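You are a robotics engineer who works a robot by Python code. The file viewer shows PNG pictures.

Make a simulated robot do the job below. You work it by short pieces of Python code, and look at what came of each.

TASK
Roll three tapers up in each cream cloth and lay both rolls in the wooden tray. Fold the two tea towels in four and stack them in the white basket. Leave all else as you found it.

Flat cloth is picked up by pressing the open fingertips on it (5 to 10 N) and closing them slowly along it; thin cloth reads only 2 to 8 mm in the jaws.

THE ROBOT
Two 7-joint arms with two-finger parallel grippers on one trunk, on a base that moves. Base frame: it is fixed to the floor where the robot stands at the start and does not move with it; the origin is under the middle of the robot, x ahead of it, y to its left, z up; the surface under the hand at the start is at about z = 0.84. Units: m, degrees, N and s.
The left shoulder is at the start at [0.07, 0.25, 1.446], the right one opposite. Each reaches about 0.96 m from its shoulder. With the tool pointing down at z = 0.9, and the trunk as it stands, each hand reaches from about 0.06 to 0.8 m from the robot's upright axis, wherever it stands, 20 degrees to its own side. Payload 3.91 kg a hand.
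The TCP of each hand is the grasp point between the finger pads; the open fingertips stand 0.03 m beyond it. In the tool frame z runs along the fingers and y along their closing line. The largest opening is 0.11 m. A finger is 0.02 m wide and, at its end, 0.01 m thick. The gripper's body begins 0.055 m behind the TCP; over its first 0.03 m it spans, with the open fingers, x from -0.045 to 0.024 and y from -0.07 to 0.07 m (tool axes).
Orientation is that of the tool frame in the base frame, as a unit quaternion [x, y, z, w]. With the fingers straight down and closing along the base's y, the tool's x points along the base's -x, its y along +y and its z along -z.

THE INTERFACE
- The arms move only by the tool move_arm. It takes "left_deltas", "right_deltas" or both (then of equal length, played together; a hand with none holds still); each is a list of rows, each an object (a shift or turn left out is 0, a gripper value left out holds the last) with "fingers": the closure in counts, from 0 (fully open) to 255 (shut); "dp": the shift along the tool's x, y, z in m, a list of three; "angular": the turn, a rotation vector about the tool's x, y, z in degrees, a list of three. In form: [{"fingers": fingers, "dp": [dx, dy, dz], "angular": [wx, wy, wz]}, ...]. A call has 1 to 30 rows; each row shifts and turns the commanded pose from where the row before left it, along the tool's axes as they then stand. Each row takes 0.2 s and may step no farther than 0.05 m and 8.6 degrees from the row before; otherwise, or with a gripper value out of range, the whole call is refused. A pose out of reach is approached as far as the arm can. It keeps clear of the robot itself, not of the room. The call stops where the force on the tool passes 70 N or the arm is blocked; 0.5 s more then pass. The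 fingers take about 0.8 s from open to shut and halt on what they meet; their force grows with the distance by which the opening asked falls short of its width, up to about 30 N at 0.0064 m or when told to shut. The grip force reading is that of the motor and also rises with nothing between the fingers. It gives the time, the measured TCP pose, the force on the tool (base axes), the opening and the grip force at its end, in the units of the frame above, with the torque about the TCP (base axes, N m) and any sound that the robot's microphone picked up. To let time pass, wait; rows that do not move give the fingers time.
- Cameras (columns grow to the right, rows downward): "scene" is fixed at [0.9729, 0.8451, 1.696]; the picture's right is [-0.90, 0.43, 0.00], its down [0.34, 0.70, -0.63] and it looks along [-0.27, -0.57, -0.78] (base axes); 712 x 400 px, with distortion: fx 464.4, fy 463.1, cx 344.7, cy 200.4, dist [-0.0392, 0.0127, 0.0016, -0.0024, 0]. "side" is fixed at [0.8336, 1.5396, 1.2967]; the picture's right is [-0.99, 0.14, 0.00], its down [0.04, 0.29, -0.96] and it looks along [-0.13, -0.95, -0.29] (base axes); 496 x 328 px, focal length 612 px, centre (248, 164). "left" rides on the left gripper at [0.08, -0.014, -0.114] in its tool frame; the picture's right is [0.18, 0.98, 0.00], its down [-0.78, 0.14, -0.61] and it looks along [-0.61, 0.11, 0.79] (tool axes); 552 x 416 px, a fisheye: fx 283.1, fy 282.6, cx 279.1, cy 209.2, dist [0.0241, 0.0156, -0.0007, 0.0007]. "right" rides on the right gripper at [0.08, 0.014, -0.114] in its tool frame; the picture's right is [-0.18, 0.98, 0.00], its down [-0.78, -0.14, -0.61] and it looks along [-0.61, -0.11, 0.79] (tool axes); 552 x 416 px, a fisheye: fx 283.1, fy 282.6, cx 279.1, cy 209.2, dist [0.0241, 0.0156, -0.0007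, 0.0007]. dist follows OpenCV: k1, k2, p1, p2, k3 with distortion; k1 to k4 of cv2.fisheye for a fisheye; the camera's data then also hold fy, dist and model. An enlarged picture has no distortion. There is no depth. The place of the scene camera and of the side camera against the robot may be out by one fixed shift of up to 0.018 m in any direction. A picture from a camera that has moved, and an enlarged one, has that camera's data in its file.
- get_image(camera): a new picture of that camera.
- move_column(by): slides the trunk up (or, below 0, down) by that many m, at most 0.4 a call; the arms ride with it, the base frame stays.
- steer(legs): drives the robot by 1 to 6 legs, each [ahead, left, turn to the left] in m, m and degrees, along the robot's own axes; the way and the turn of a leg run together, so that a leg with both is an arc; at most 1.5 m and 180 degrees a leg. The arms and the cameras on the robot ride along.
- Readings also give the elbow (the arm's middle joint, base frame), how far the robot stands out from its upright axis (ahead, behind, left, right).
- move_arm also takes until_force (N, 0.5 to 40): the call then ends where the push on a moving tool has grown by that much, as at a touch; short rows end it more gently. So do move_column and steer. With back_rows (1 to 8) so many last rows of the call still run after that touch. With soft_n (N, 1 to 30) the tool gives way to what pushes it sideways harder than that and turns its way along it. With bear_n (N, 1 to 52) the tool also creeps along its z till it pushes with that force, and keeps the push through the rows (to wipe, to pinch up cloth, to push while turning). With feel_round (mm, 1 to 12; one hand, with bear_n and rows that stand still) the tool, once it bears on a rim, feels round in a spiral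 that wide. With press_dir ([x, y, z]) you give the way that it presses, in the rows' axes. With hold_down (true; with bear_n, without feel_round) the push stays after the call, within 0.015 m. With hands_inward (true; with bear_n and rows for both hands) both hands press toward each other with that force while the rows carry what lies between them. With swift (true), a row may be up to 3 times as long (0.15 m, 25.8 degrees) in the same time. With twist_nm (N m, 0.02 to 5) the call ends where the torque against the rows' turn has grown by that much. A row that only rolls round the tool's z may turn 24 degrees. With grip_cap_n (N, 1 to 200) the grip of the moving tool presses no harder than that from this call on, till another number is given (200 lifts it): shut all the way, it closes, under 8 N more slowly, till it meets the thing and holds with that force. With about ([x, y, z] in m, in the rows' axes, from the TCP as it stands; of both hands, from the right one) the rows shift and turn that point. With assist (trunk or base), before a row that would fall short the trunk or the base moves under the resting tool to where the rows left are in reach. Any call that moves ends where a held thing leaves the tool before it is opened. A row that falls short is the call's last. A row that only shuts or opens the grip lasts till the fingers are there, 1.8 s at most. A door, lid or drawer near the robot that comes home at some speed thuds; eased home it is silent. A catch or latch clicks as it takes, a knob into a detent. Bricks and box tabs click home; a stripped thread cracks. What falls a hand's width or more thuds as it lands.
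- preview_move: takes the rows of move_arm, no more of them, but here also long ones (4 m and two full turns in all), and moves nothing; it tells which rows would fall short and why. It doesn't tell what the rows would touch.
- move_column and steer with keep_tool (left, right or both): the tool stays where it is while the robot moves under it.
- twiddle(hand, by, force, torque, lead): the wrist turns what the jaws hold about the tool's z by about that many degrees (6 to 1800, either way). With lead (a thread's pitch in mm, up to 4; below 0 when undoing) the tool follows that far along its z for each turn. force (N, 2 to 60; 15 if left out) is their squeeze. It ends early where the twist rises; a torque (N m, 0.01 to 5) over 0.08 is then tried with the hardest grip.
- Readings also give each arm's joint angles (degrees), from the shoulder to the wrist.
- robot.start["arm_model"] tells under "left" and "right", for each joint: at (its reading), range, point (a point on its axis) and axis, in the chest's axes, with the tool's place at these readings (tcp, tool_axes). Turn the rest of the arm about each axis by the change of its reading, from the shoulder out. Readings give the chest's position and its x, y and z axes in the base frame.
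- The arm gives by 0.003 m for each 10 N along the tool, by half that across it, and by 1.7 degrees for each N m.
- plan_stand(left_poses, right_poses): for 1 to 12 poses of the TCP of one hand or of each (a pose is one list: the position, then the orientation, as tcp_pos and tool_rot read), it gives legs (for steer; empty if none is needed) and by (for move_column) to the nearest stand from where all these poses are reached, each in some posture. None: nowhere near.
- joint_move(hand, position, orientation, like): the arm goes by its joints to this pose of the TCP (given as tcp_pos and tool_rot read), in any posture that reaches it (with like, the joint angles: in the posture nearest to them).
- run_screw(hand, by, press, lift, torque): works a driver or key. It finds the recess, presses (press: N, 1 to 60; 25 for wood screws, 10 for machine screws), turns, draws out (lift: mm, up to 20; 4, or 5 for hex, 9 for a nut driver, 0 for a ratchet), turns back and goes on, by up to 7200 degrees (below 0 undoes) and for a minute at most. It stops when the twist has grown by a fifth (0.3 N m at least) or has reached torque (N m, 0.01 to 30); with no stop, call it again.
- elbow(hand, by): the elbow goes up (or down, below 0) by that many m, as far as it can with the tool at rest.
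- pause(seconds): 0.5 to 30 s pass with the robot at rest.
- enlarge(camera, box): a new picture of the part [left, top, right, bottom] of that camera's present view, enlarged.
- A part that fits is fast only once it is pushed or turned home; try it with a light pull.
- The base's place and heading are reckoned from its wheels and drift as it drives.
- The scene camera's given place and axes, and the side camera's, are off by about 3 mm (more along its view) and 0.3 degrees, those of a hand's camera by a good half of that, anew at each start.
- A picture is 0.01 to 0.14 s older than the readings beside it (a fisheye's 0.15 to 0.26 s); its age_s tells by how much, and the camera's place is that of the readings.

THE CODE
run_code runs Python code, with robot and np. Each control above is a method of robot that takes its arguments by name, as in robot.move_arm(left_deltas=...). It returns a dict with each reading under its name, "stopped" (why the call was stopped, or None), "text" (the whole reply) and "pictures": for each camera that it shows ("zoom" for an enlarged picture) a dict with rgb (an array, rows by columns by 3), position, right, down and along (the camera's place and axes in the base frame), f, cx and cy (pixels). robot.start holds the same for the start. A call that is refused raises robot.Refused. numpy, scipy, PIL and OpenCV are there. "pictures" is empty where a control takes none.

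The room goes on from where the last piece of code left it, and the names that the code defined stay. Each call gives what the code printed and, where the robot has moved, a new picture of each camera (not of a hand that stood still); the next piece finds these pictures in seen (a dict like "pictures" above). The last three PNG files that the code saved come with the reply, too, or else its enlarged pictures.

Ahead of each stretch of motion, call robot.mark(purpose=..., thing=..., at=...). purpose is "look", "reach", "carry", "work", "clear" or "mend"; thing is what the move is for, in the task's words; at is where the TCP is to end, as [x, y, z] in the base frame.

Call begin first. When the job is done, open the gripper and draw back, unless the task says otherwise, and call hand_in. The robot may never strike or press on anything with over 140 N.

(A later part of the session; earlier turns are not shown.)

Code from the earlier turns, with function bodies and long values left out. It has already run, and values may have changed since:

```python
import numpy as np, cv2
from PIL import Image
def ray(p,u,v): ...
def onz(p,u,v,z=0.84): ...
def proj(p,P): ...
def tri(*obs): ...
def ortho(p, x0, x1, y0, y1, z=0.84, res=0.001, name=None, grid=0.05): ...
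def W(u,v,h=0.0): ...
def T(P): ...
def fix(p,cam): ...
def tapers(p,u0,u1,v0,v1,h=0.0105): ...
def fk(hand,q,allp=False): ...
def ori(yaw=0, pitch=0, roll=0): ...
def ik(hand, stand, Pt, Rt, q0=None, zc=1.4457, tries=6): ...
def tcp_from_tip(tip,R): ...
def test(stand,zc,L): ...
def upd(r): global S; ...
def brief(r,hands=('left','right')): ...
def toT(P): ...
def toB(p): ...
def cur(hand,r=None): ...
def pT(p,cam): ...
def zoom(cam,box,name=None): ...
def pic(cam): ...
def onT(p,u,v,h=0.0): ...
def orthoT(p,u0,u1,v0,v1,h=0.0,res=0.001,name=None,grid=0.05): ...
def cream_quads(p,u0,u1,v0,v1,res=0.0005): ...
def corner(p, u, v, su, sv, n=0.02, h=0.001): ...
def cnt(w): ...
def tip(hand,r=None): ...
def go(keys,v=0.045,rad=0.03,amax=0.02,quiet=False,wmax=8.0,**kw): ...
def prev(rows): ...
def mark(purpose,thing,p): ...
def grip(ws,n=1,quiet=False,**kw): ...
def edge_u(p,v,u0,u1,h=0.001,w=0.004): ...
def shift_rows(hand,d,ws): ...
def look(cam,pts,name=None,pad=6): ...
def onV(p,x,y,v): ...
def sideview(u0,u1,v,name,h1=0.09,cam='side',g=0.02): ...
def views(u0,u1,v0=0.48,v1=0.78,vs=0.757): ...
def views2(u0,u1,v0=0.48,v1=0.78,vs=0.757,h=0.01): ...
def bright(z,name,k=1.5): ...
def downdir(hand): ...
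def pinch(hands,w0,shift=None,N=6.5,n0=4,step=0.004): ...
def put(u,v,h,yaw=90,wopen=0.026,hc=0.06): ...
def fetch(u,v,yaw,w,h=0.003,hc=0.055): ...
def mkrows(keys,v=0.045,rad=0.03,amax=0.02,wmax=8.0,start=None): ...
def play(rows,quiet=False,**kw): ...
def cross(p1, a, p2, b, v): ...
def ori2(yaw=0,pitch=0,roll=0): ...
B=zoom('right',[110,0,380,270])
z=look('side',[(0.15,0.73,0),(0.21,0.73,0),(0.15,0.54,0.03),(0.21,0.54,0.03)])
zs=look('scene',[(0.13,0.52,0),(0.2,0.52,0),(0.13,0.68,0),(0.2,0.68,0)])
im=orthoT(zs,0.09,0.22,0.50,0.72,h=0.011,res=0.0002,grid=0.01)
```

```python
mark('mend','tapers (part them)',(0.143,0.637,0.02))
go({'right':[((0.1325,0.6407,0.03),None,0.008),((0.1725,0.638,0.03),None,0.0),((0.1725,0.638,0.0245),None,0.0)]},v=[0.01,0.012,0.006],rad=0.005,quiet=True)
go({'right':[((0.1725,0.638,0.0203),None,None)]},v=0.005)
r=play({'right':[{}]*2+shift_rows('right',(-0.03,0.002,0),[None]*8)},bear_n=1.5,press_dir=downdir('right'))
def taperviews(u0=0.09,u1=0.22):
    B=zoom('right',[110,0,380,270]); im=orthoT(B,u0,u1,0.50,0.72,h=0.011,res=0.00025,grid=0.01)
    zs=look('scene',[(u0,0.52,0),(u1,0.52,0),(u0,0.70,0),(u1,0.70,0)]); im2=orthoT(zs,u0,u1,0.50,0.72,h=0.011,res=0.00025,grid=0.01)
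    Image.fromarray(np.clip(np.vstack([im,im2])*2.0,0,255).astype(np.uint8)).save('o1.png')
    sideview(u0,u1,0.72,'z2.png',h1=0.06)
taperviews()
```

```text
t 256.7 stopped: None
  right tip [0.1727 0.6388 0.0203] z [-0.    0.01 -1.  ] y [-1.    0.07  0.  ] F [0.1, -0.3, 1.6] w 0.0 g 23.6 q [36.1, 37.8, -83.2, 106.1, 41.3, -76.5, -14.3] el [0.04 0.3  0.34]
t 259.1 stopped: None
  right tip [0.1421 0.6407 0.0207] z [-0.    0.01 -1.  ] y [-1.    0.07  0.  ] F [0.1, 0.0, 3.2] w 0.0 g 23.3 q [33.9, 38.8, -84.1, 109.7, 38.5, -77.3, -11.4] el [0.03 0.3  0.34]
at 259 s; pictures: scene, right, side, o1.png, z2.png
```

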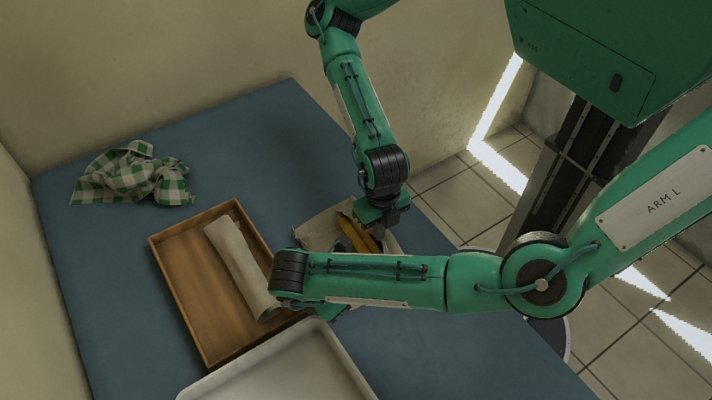

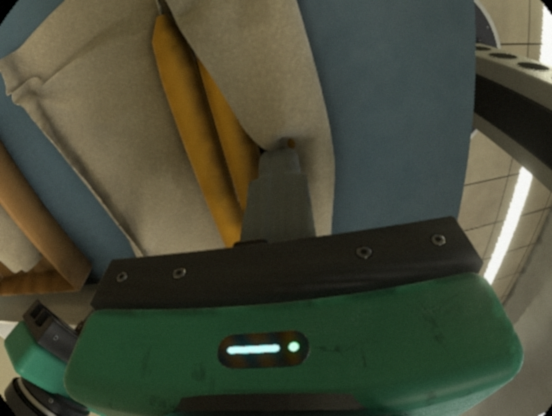

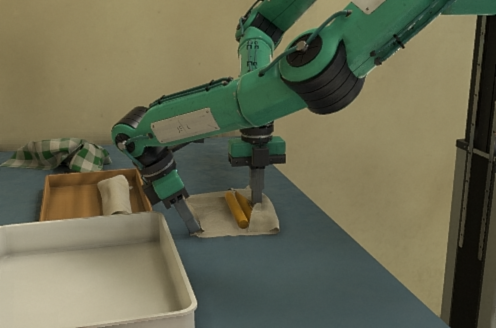

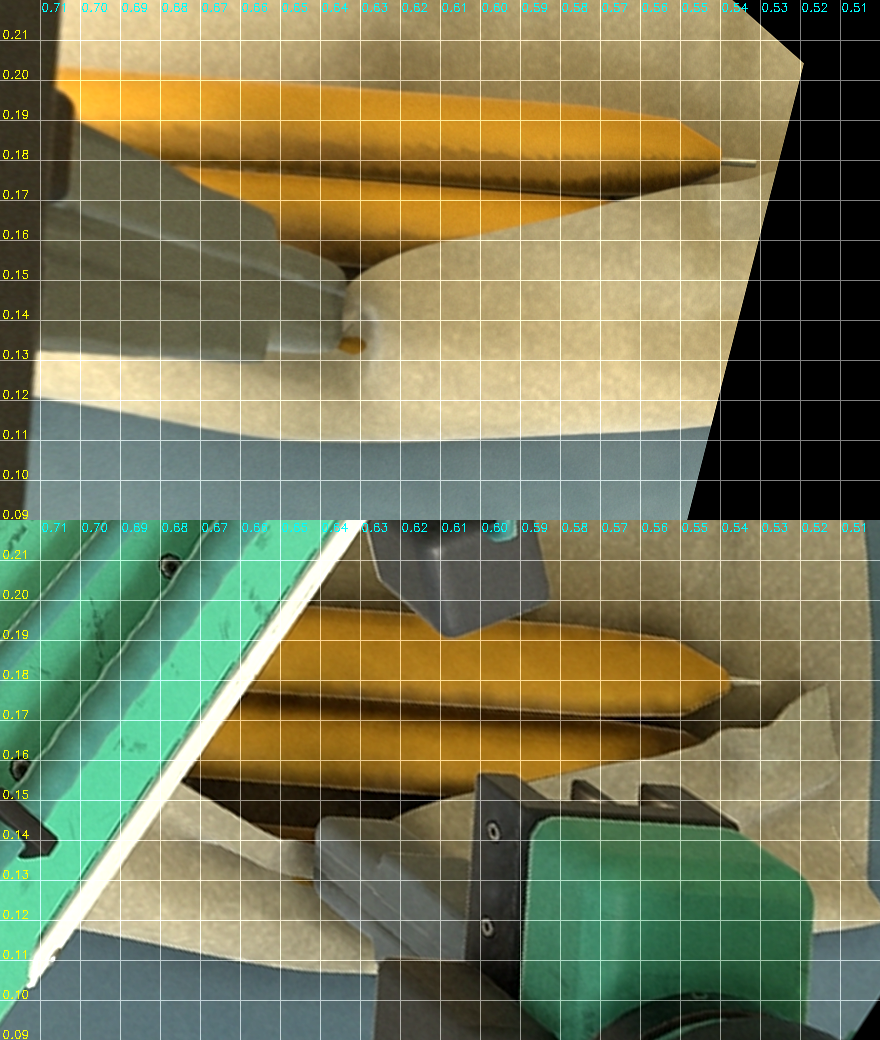

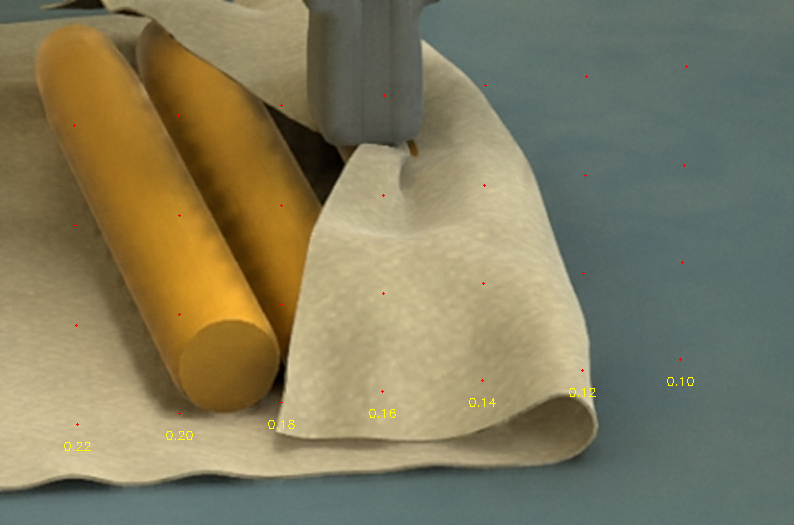

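```python
mark('reach','near taper',(0.133,0.637,0.006))
go({'right':[((0.1425,0.6407,0.029),None,0.004),((0.126,0.637,0.031),None,0.036),((0.126,0.637,0.025),None,0.036)]},v=[0.008,0.006,0.006],rad=0.003)
taperviews(0.08,0.21)
```

```text
t 261.0 stopped: None
  right tip [0.1269 0.6366 0.0241] z [ 0.01  0.   -1.  ] y [-1.    0.07 -0.01] F [0.2, -0.1, 0.3] w 0.036 g 0.1 q [32.8, 40.0, -84.6, 112.2, 36.7, -77.9, -9.9] el [0.02 0.29 0.34]
at 261 s; pictures: scene, right, side, o1.png, z2.png
```

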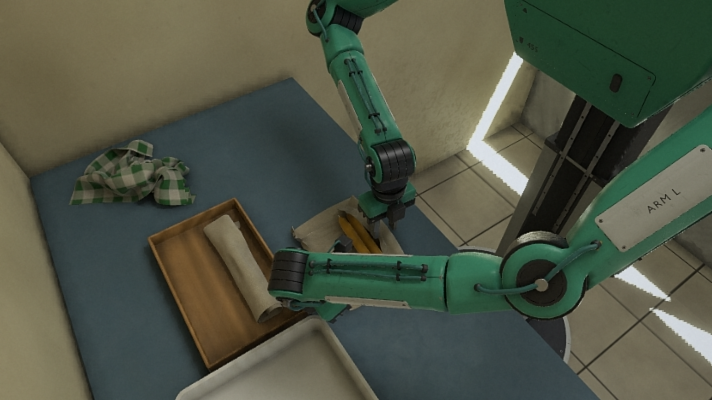

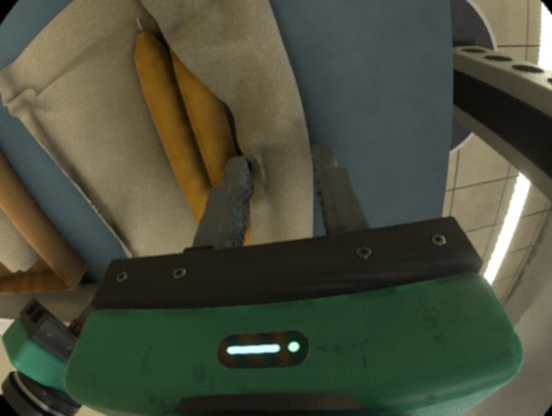

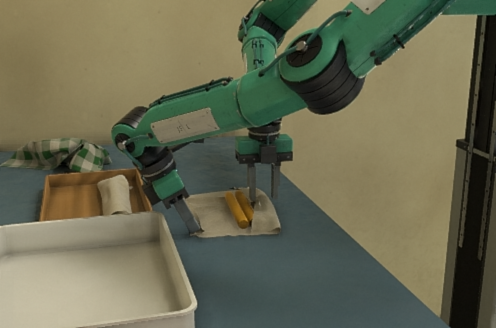

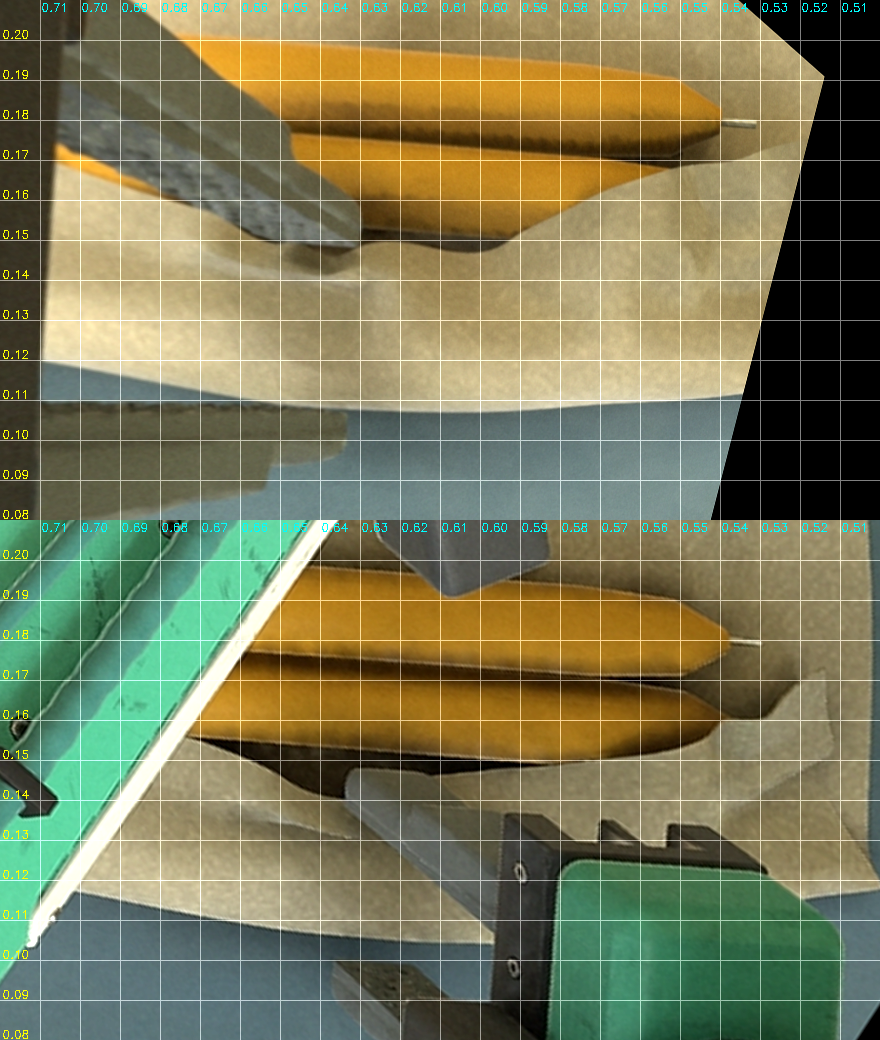

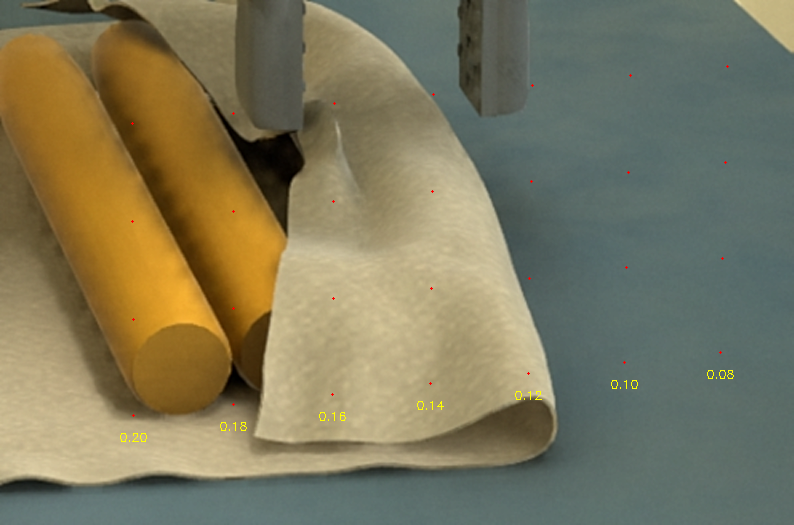

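```python
go({'right':[((0.1215,0.637,0.021),None,0.042),((0.1215,0.637,0.0055),None,0.042)]},v=[0.003,0.005],rad=0.002,until_force=4)
ws=[0.037,0.032,0.027,0.023,0.019,0.016]
r=play({'right':shift_rows('right',(0.0105,0,0),ws)+[{}]})
taperviews(0.08,0.21)
```

```text
t 262.6 stopped: None
  right tip [0.1213 0.6372 0.0056] z [ 0.  0. -1.] y [-1.    0.07  0.  ] F [0.0, 0.0, 0.6] w 0.042 g 0.0 q [31.6, 39.1, -85.2, 109.9, 35.5, -76.2, -10.1] el [0.02 0.3  0.33]
t 264.1 stopped: None
  right tip [0.1315 0.6366 0.0064] z [ 0.  0. -1.] y [-1.    0.07 -0.  ] F [-0.1, -0.1, 0.8] w 0.0218 g 29.3 q [32.3, 38.9, -84.8, 109.0, 36.4, -76.1, -11.0] el [0.02 0.3  0.33]
at 264 s; pictures: scene, right, side, o1.png, z2.png
```

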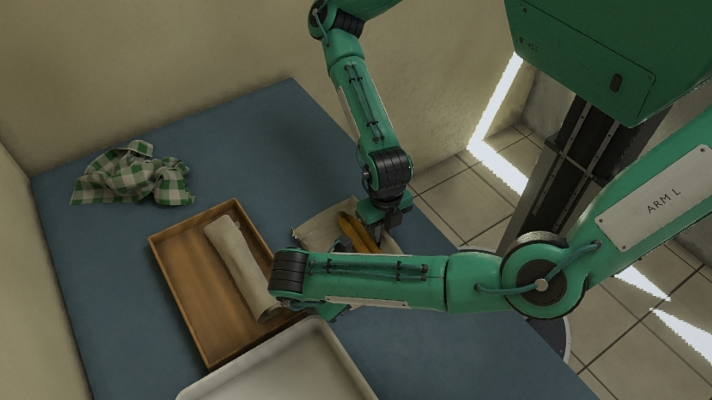

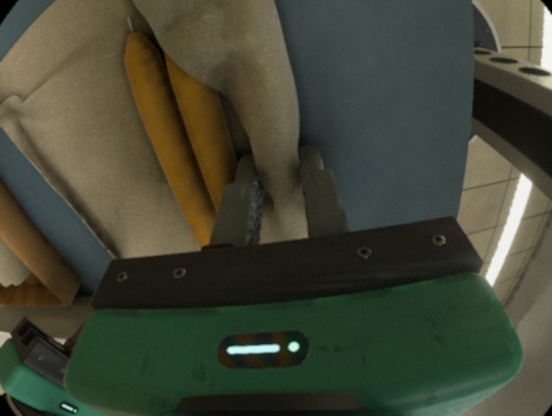

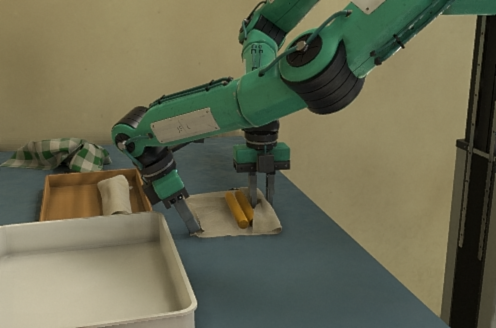

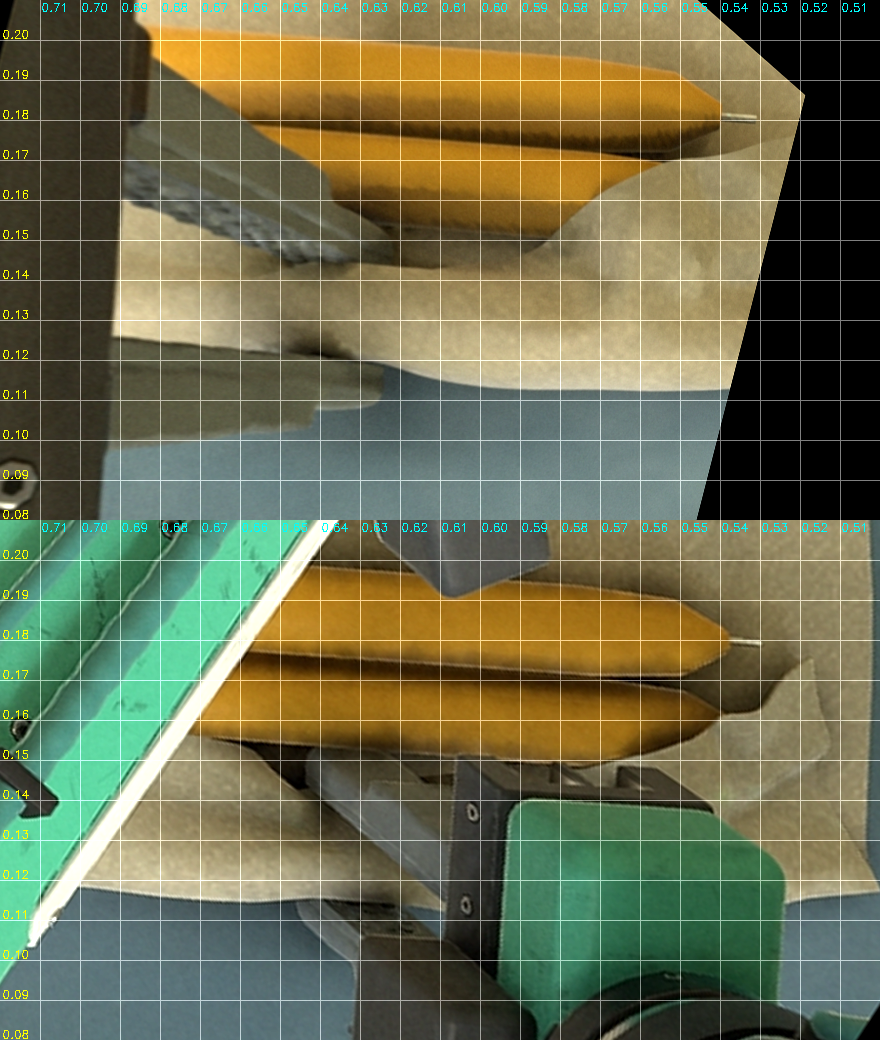

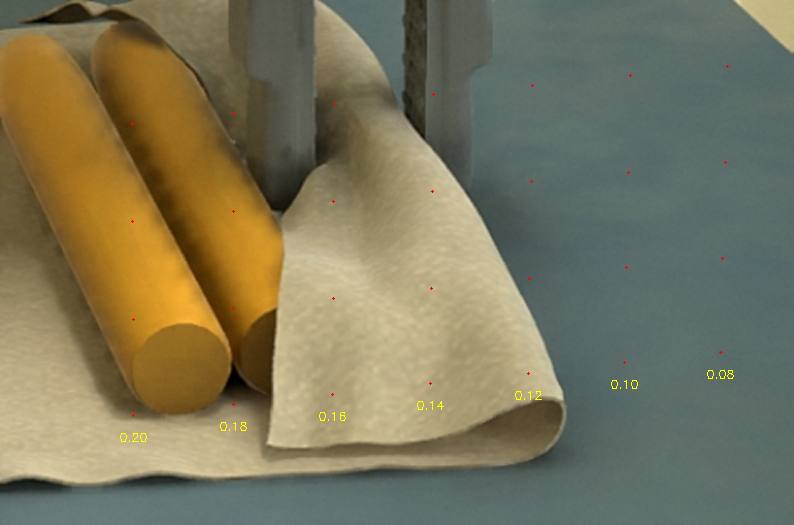

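```python
mark('carry','taper',(0.176,0.636,0.025))
go({'right':[((0.134,0.6366,0.031),None,None),((0.186,0.635,0.032),None,None),((0.1765,0.635,0.029),None,None)]},v=[0.009,0.012,0.004],rad=0.008)
go({'right':[((0.176,0.635,0.0248),None,None)]},v=0.002)
taperviews(0.10,0.23)
```

```text
t 266.3 stopped: None
  right tip [0.1759 0.6351 0.0287] z [ 0. -0. -1.] y [-1.    0.07 -0.  ] F [0.1, -0.1, -0.3] w 0.0218 g 30.3 q [36.1, 38.2, -82.1, 107.0, 41.5, -77.8, -14.8] el [0.04 0.3  0.34]
t 267.3 stopped: None
  right tip [0.1764 0.6356 0.0247] z [ 0. -0. -1.] y [-1.    0.07 -0.  ] F [0.1, -0.2, -0.1] w 0.0218 g 29.4 q [35.9, 38.0, -82.1, 106.4, 41.3, -77.4, -14.9] el [0.04 0.3  0.34]
at 267 s; pictures: scene, right, side, o1.png, z2.png
```

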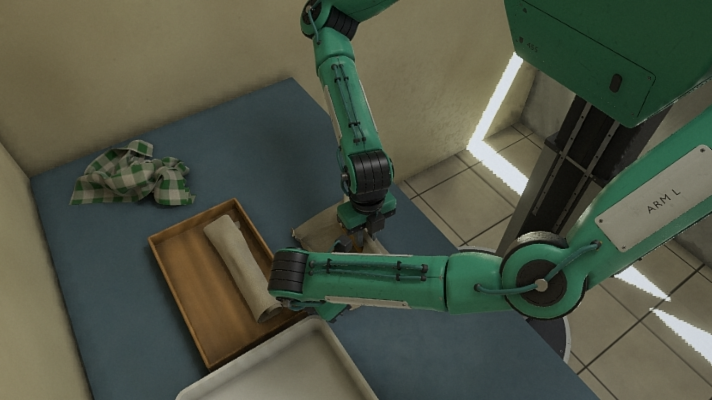

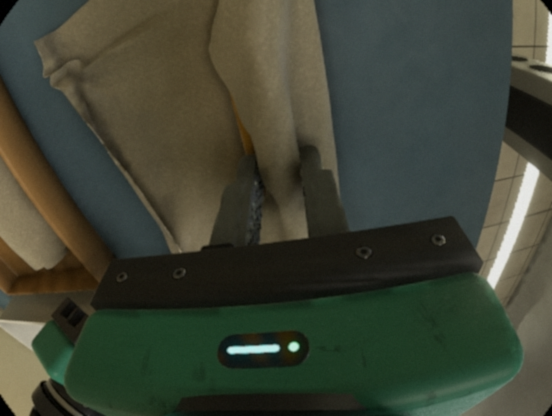

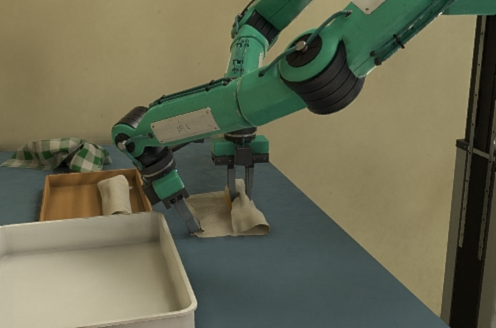

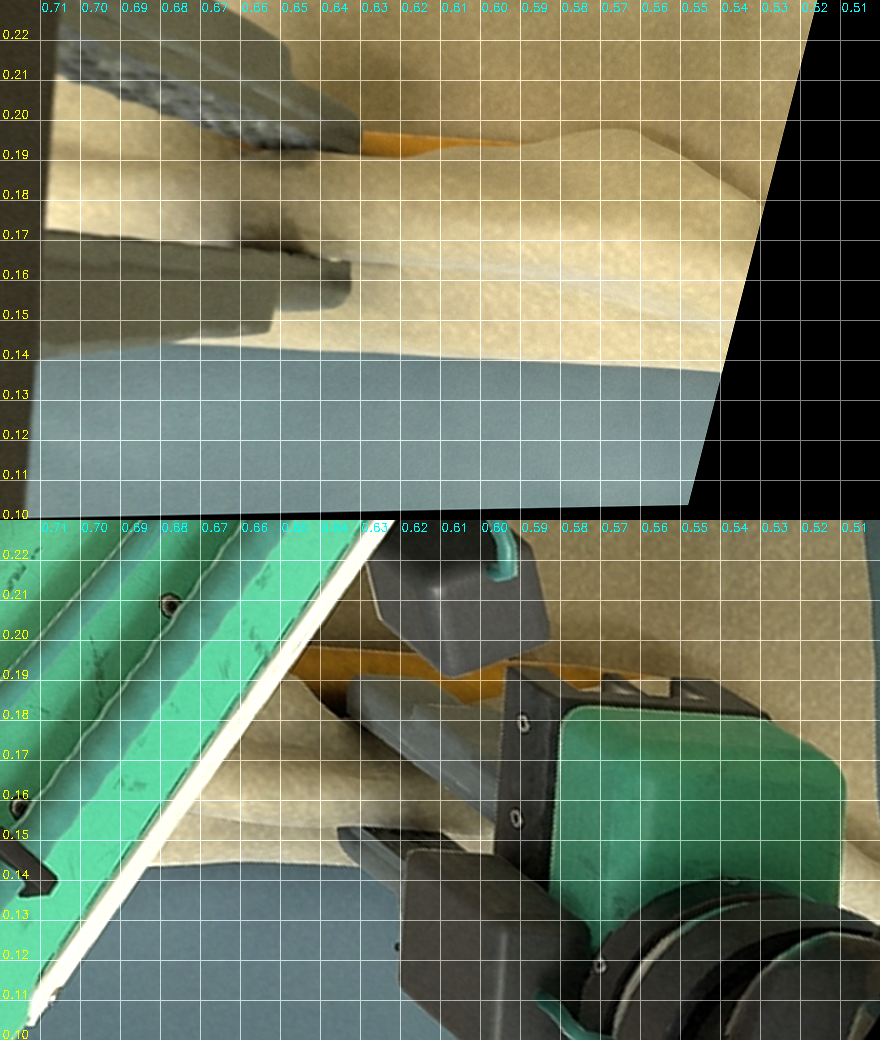

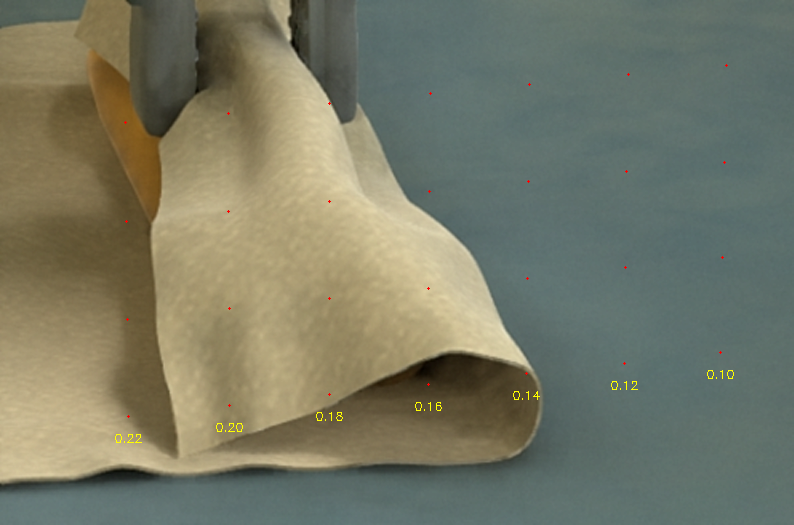

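```python
mark('work','tapers (snug them into the fold)',(0.155,0.637,0.007))
go({'right':[((0.176,0.6355,0.024),None,None)]},v=0.002,quiet=True)
play({'right':[{'fingers':cnt(0.027)}]+shift_rows('right',(0,0,0.002),[0.036,0.051])+[{}]})
B=zoom('right',[160,0,380,270]); bright(B,'zr.png',1.7); sideview(0.11,0.24,0.72,'z2.png',h1=0.06)
```

```text
t 269.6 stopped: None
  right tip [0.1764 0.6353 0.0259] z [-0.  0. -1.] y [-1.    0.07  0.  ] F [0.0, -0.2, 0.2] w 0.0508 g 0.0 q [35.9, 38.1, -82.0, 106.5, 41.7, -77.4, -15.1] el [0.04 0.3  0.34]
at 270 s; pictures: scene, right, side, zr.png, z2.png
```

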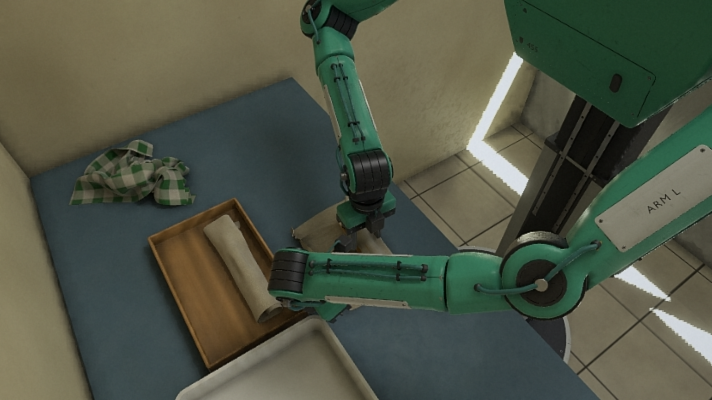

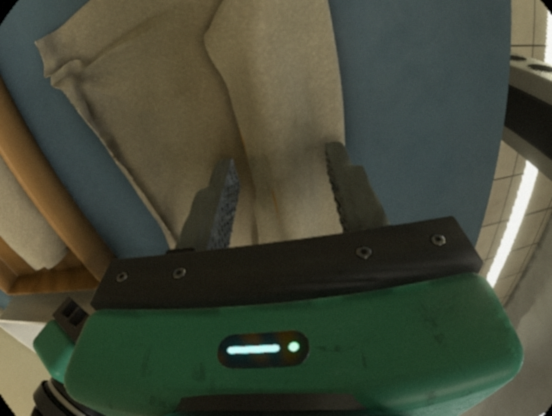

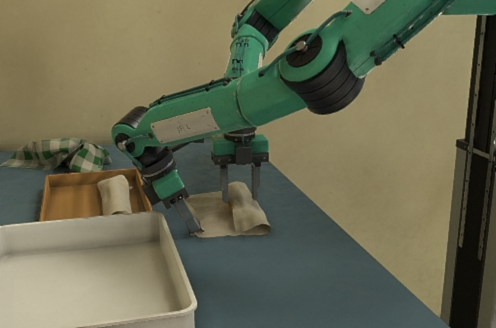

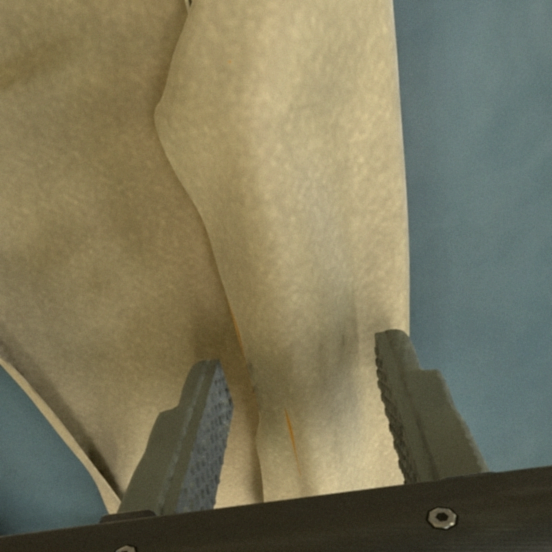

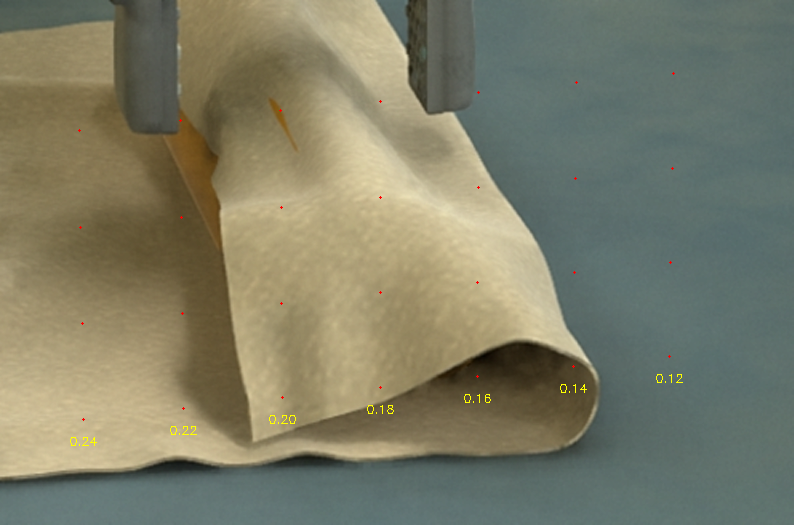

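```python
r=go({'right':[((0.176,0.637,0.007),None,None)]},v=0.005,until_force=4)
if not r['stopped']:
    r=play({'right':[{'fingers':cnt(0.045)},{'fingers':cnt(0.038)},{}]})
B=zoom('right',[160,0,380,270]); bright(B,'zr.png',1.7); sideview(0.11,0.24,0.72,'z2.png',h1=0.06)
```

```text
t 270.8 stopped: None
  right tip [0.1759 0.6375 0.0071] z [-0.  0. -1.] y [-1.    0.07  0.  ] F [0.0, -0.2, 0.5] w 0.0508 g 0.1 q [34.9, 37.1, -82.5, 103.8, 40.7, -75.5, -15.7] el [0.04 0.31 0.34]
t 272.3 stopped: None
  right tip [0.1759 0.637  0.0068] z [ 0.  0. -1.] y [-1.    0.07 -0.  ] F [0.3, -0.1, 0.6] w 0.0406 g 7.8 q [34.8, 37.1, -82.5, 103.9, 40.2, -75.4, -15.5] el [0.04 0.31 0.33]
at 272 s; pictures: scene, right, side, zr.png, z2.png
```

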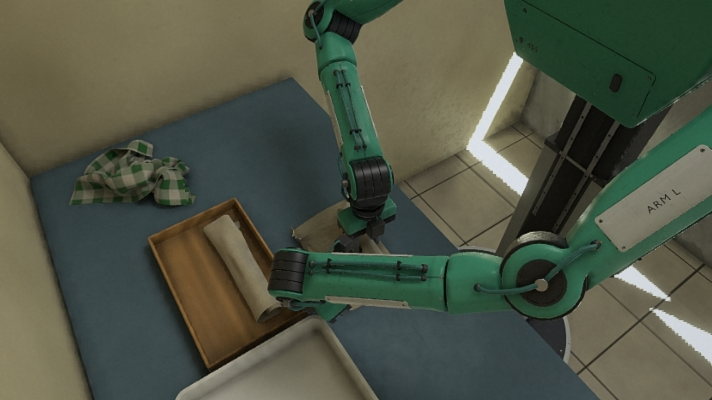

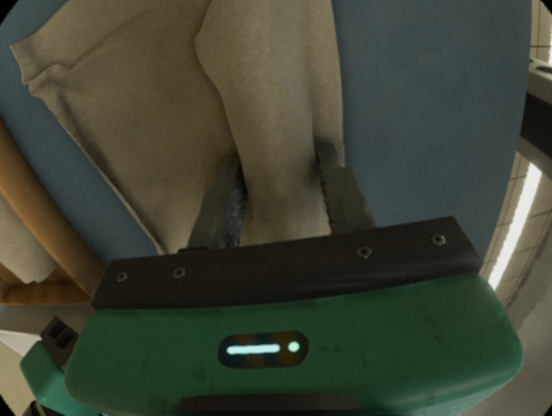

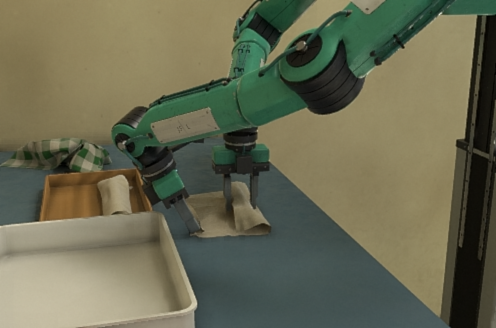

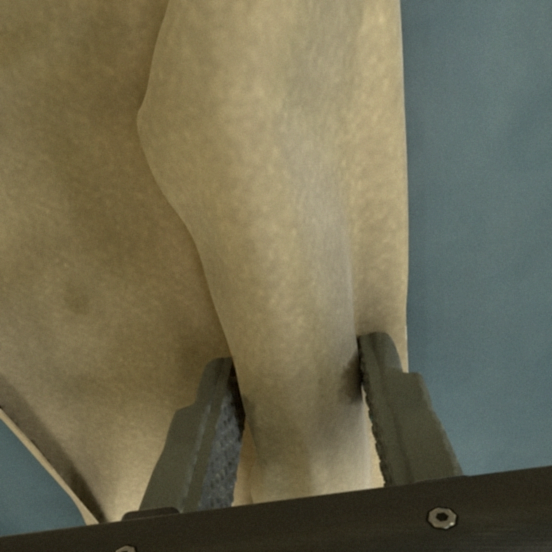

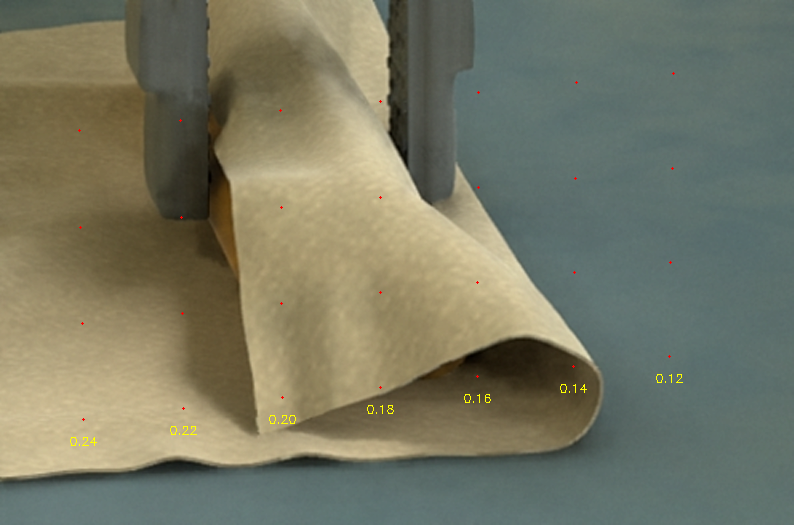

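```python
rows={'right':[{'fingers':cnt(0.0345)}]+shift_rows('right',(0,0,0.0035),[None]*2)+shift_rows('right',(-0.025,0.0017,0),[None]*5)+shift_rows('right',(0,0,-0.0035),[None]*2)}
r=play(rows)
B=zoom('right',[160,0,380,270]); bright(B,'zr.png',1.7); sideview(0.10,0.23,0.72,'z2.png',h1=0.06)
A=zoom('left',[0,0,400,260]); B=pic('right')
ims=[orthoT(p,0.20,0.33,0.48,0.78,h=0.004,res=0.0003,grid=0.02) for p in(A,B)]
Image.fromarray(np.clip(np.vstack(ims)*1.5,0,255).astype(np.uint8)).save('o1.png')
```

```text
t 279.4 stopped: None
  right tip [0.1507 0.6387 0.0071] z [ 0.  0. -1.] y [-1.    0.07 -0.  ] F [0.3, 0.1, 0.2] w 0.04 g 18.0 q [33.8, 38.0, -84.2, 106.8, 38.4, -75.5, -12.7] el [0.03 0.3  0.34]
at 280 s; pictures: scene, right, side, zr.png, z2.png, o1.png
```

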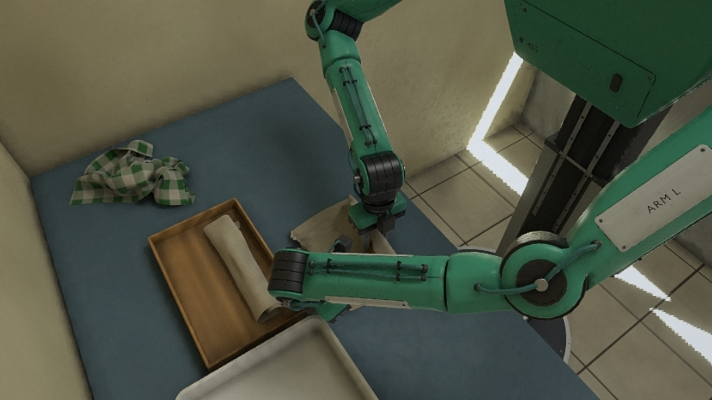

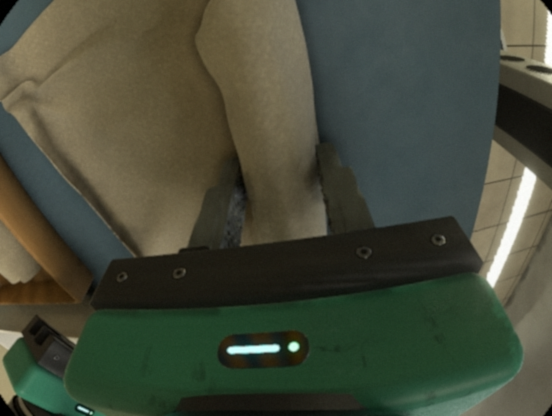

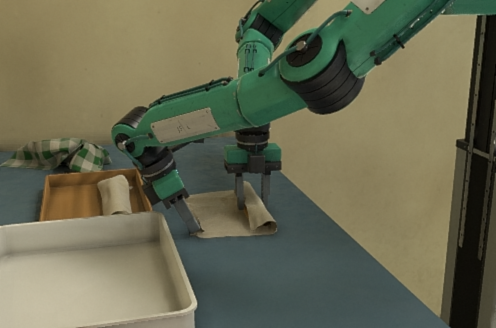

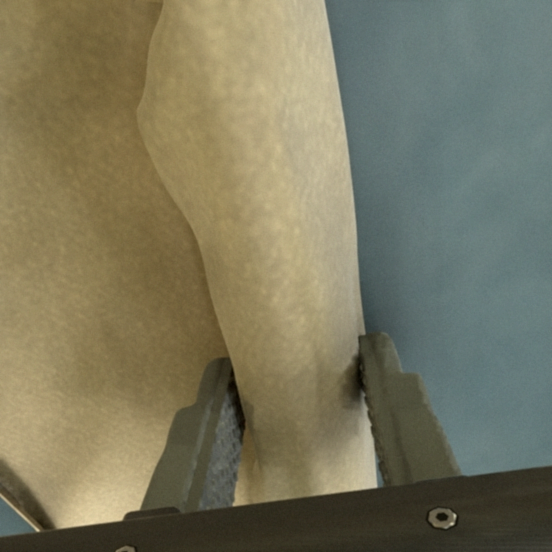

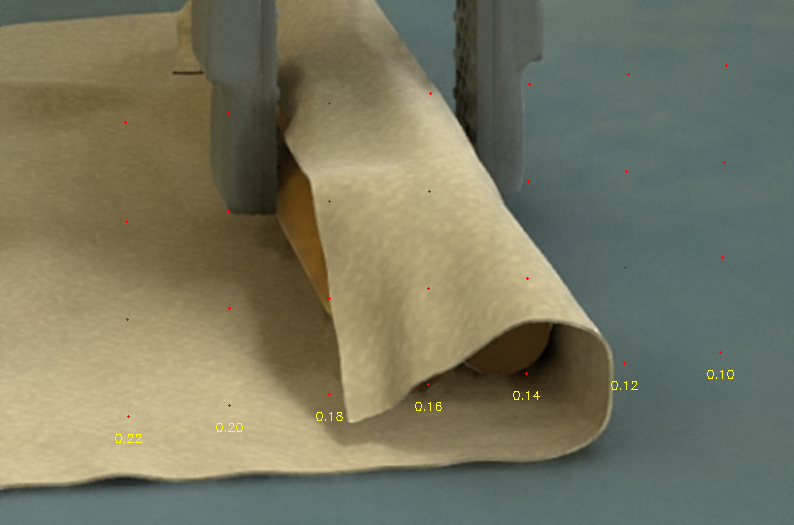

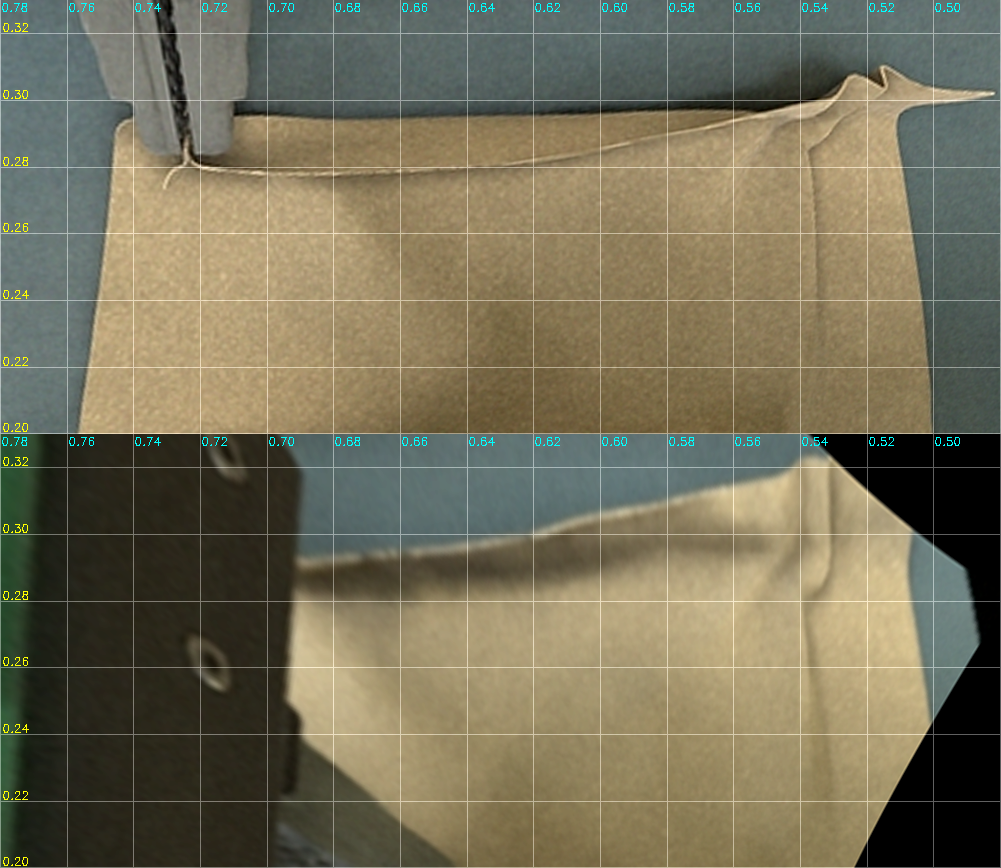

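```python
mark('reach','cream cloth far edge',(0.295,0.555,0.009))
grip({'right':0.05},quiet=True)
K={'right':[((0.1507,0.6387,0.055),None,0.052),((0.24,0.58,0.062),None,0.04),((0.294,0.555,0.05),ori(88,0),0.034),((0.294,0.555,0.03),ori(88,0),0.034)]}
rows=mkrows(K,v=[0.014,0.035,0.03,0.012],rad=0.012); q=prev(rows); print(q['text'][:200]); assert 'every row' in q['text']
r=play(rows)
B=zoom('right',[150,20,400,270]); bright(B,'zr.png',1.7); sideview(0.10,0.33,0.72,'z2.png',h1=0.06)
A=zoom('left',[0,60,200,230]); bright(A,'zl.png',1.5)
```

```text
11 rows: every row is in reach
every row is in reach
t 283.0 stopped: None
  right tip [0.2937 0.555  0.0295] z [-0.  0. -1.] y [-1.    0.04  0.  ] F [0.3, -0.1, 0.4] w 0.034 g 0.0 q [42.7, 40.6, -77.4, 91.5, 53.6, -72.2, -35.2] el [0.07 0.29 0.38]
at 283 s; pictures: scene, right, side, zr.png, z2.png, zl.png
```

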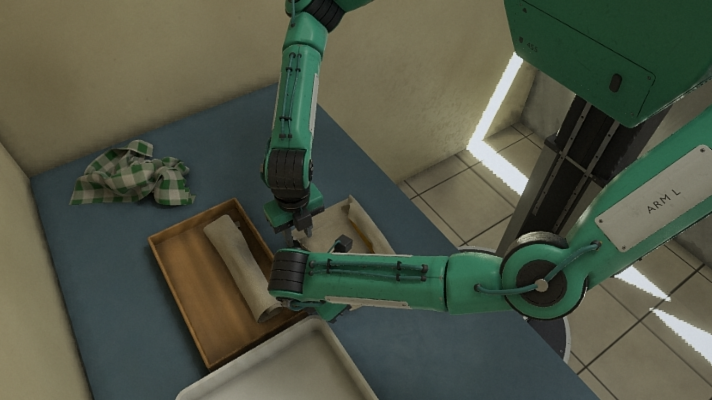

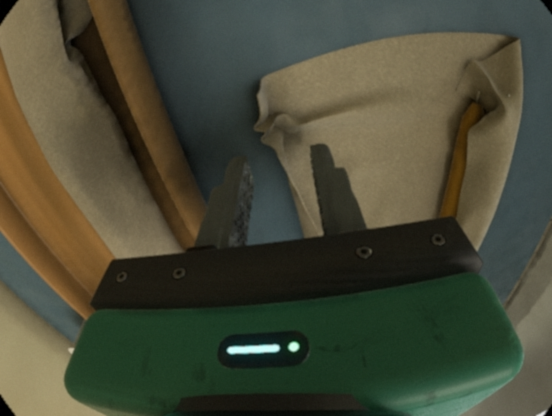

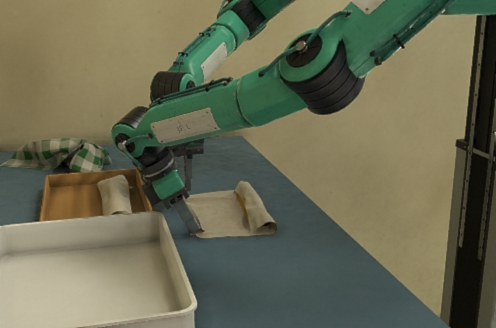

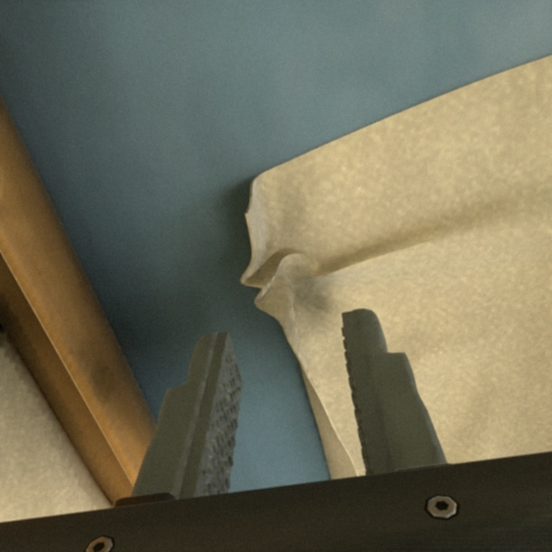

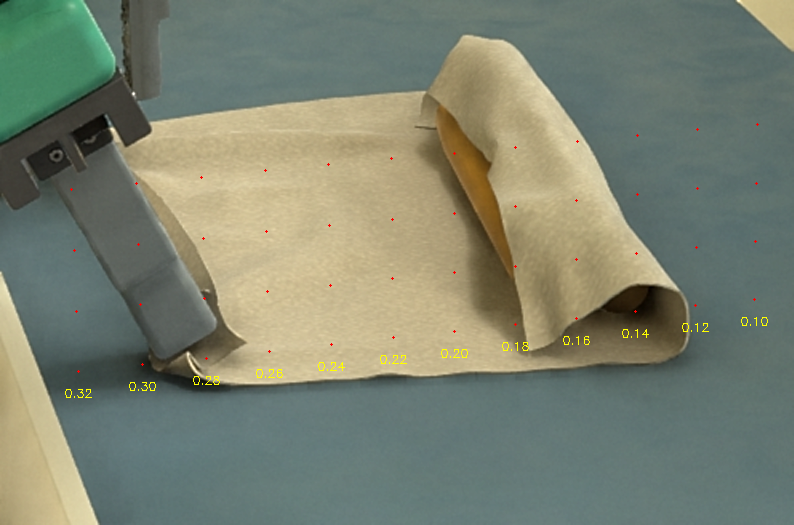

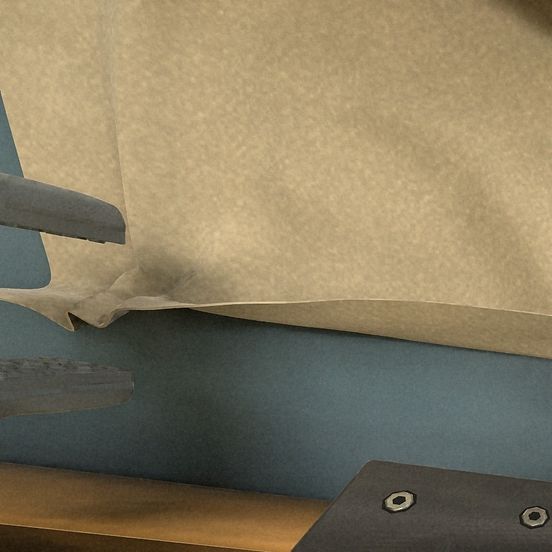

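```python
go({'right':[((0.2935,0.556,0.0085),None,0.026)]},v=0.008,quiet=True)
r=grip({'right':0.0},n=2)
if r['right_opening']>0.0004 if 'right_opening' in r else True:
    print([k for k in r.keys()])
KL=[(0.258,0.07,14),(0.197,0.118,0),(0.135,0.114,-16),(0.091,0.07,-34),(0.084,0.035,-42),(0.091,0.011,-44)]
KR=[(0.256,0.076,-2),(0.190,0.125,-8),(0.122,0.121,-18),(0.075,0.073,-32),(0.067,0.037,-39),(0.074,0.013,-41)]
K={'right':[((u,0.559,h),ori(88,p),None) for u,h,p in KR],'left':[((u,0.7235,h),ori(0,p),None) for u,h,p in KL]}
rows=mkrows(K,v=[0.018,0.022,0.022,0.018,0.012,0.008],rad=0.02,wmax=6); q=prev(rows); print(q['text'][:400],len(rows['left']))
B=zoom('right',[180,60,380,260]); bright(B,'zr.png',1.7)
```

```text
t 284.7 stopped: None
  right tip [0.2937 0.5564 0.0083] z [-0.  0. -1.] y [-1.    0.04  0.  ] F [0.1, 0.0, 0.6] w 0.0016 g 30.1 q [42.4, 39.4, -79.1, 88.6, 53.1, -69.5, -35.5] el [0.07 0.3  0.37]
['stopped', 'text', 'time_s', 'left_tcp_pos', 'left_tool_rot', 'left_force', 'left_mean force', 'left_ft_torque', 'left_gripper_width', 'left_grasp_force', 'left_joint angles', 'left_elbow', 'right_tcp_pos', 'right_tool_rot', 'right_force', 'right_mean force', 'right_ft_torque', 'right_gripper_width', 'right_grasp_force', 'right_joint angles', 'right_elbow', "right joints allow a turn about the tool's z of", 'trunk travel left (down, up)', 'robot x, y, heading', 'stands out', 'chest position', 'chest axes', 'pictures']
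23 rows: every row is in reach
every row is in reach 23
at 285 s; pictures: scene, right, side, zr.png
```

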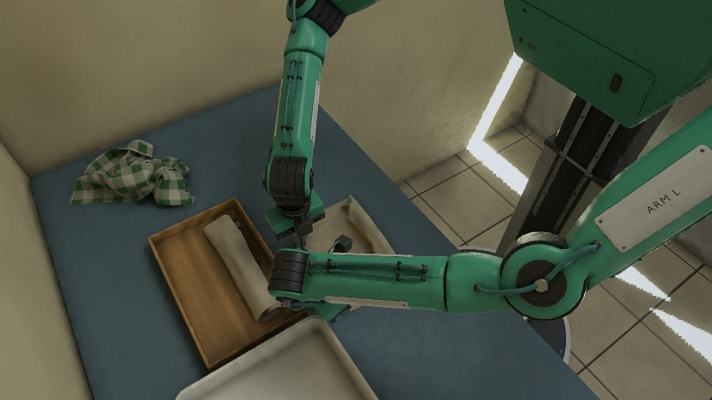

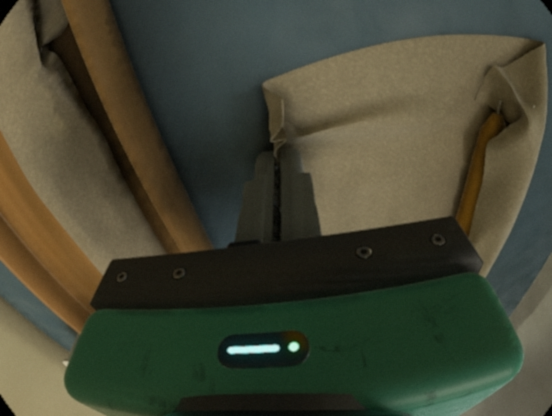

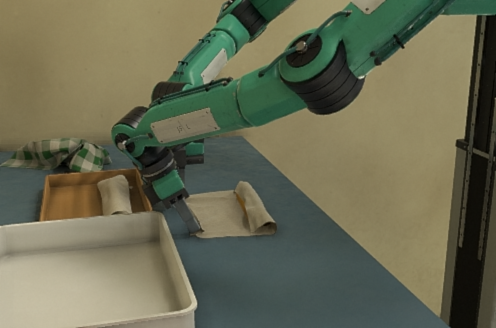

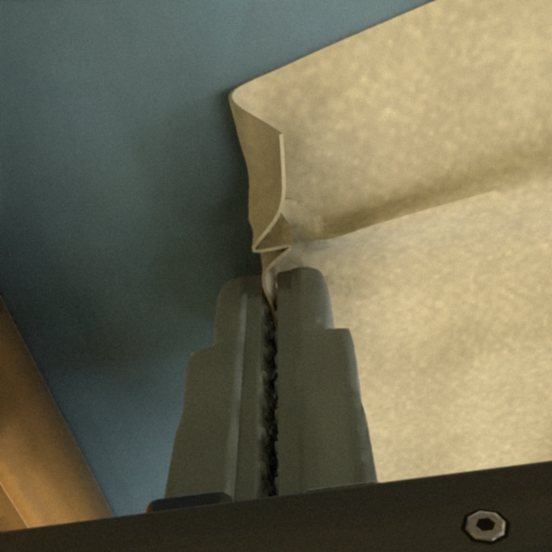

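```python
mark('work','cream cloth (roll it up)',(0.08,0.64,0.012))
r=play(rows)
sideview(0.04,0.22,0.75,'z2.png',h1=0.06)
zs=look('scene',[(0.05,0.48,0),(0.25,0.48,0),(0.05,0.78,0),(0.25,0.78,0)]); bright(zs,'z3.png',1.5)
```

```text
t 289.6 stopped: None
  right tip [0.073  0.5591 0.0131] z [ 0.65  0.   -0.76] y [-0.76  0.03 -0.65] F [0.5, -0.3, 0.6] w 0.0016 g 30.3 q [11.9, 52.0, -91.6, 117.8, -32.6, -69.8, 15.5] el [-0.1   0.23  0.35]
  left tip [0.0909 0.724  0.0107] z [ 0.7   0.   -0.72] y [-0.  1.  0.] F [-0.3, -0.5, 0.4] w 0.0018 g 30.3 q [30.0, 7.8, -111.4, 96.9, -16.1, -94.9, 110.7] el [0.04 1.07 0.26]
at 290 s; pictures: scene, right, left, side, z2.png, z3.png
```

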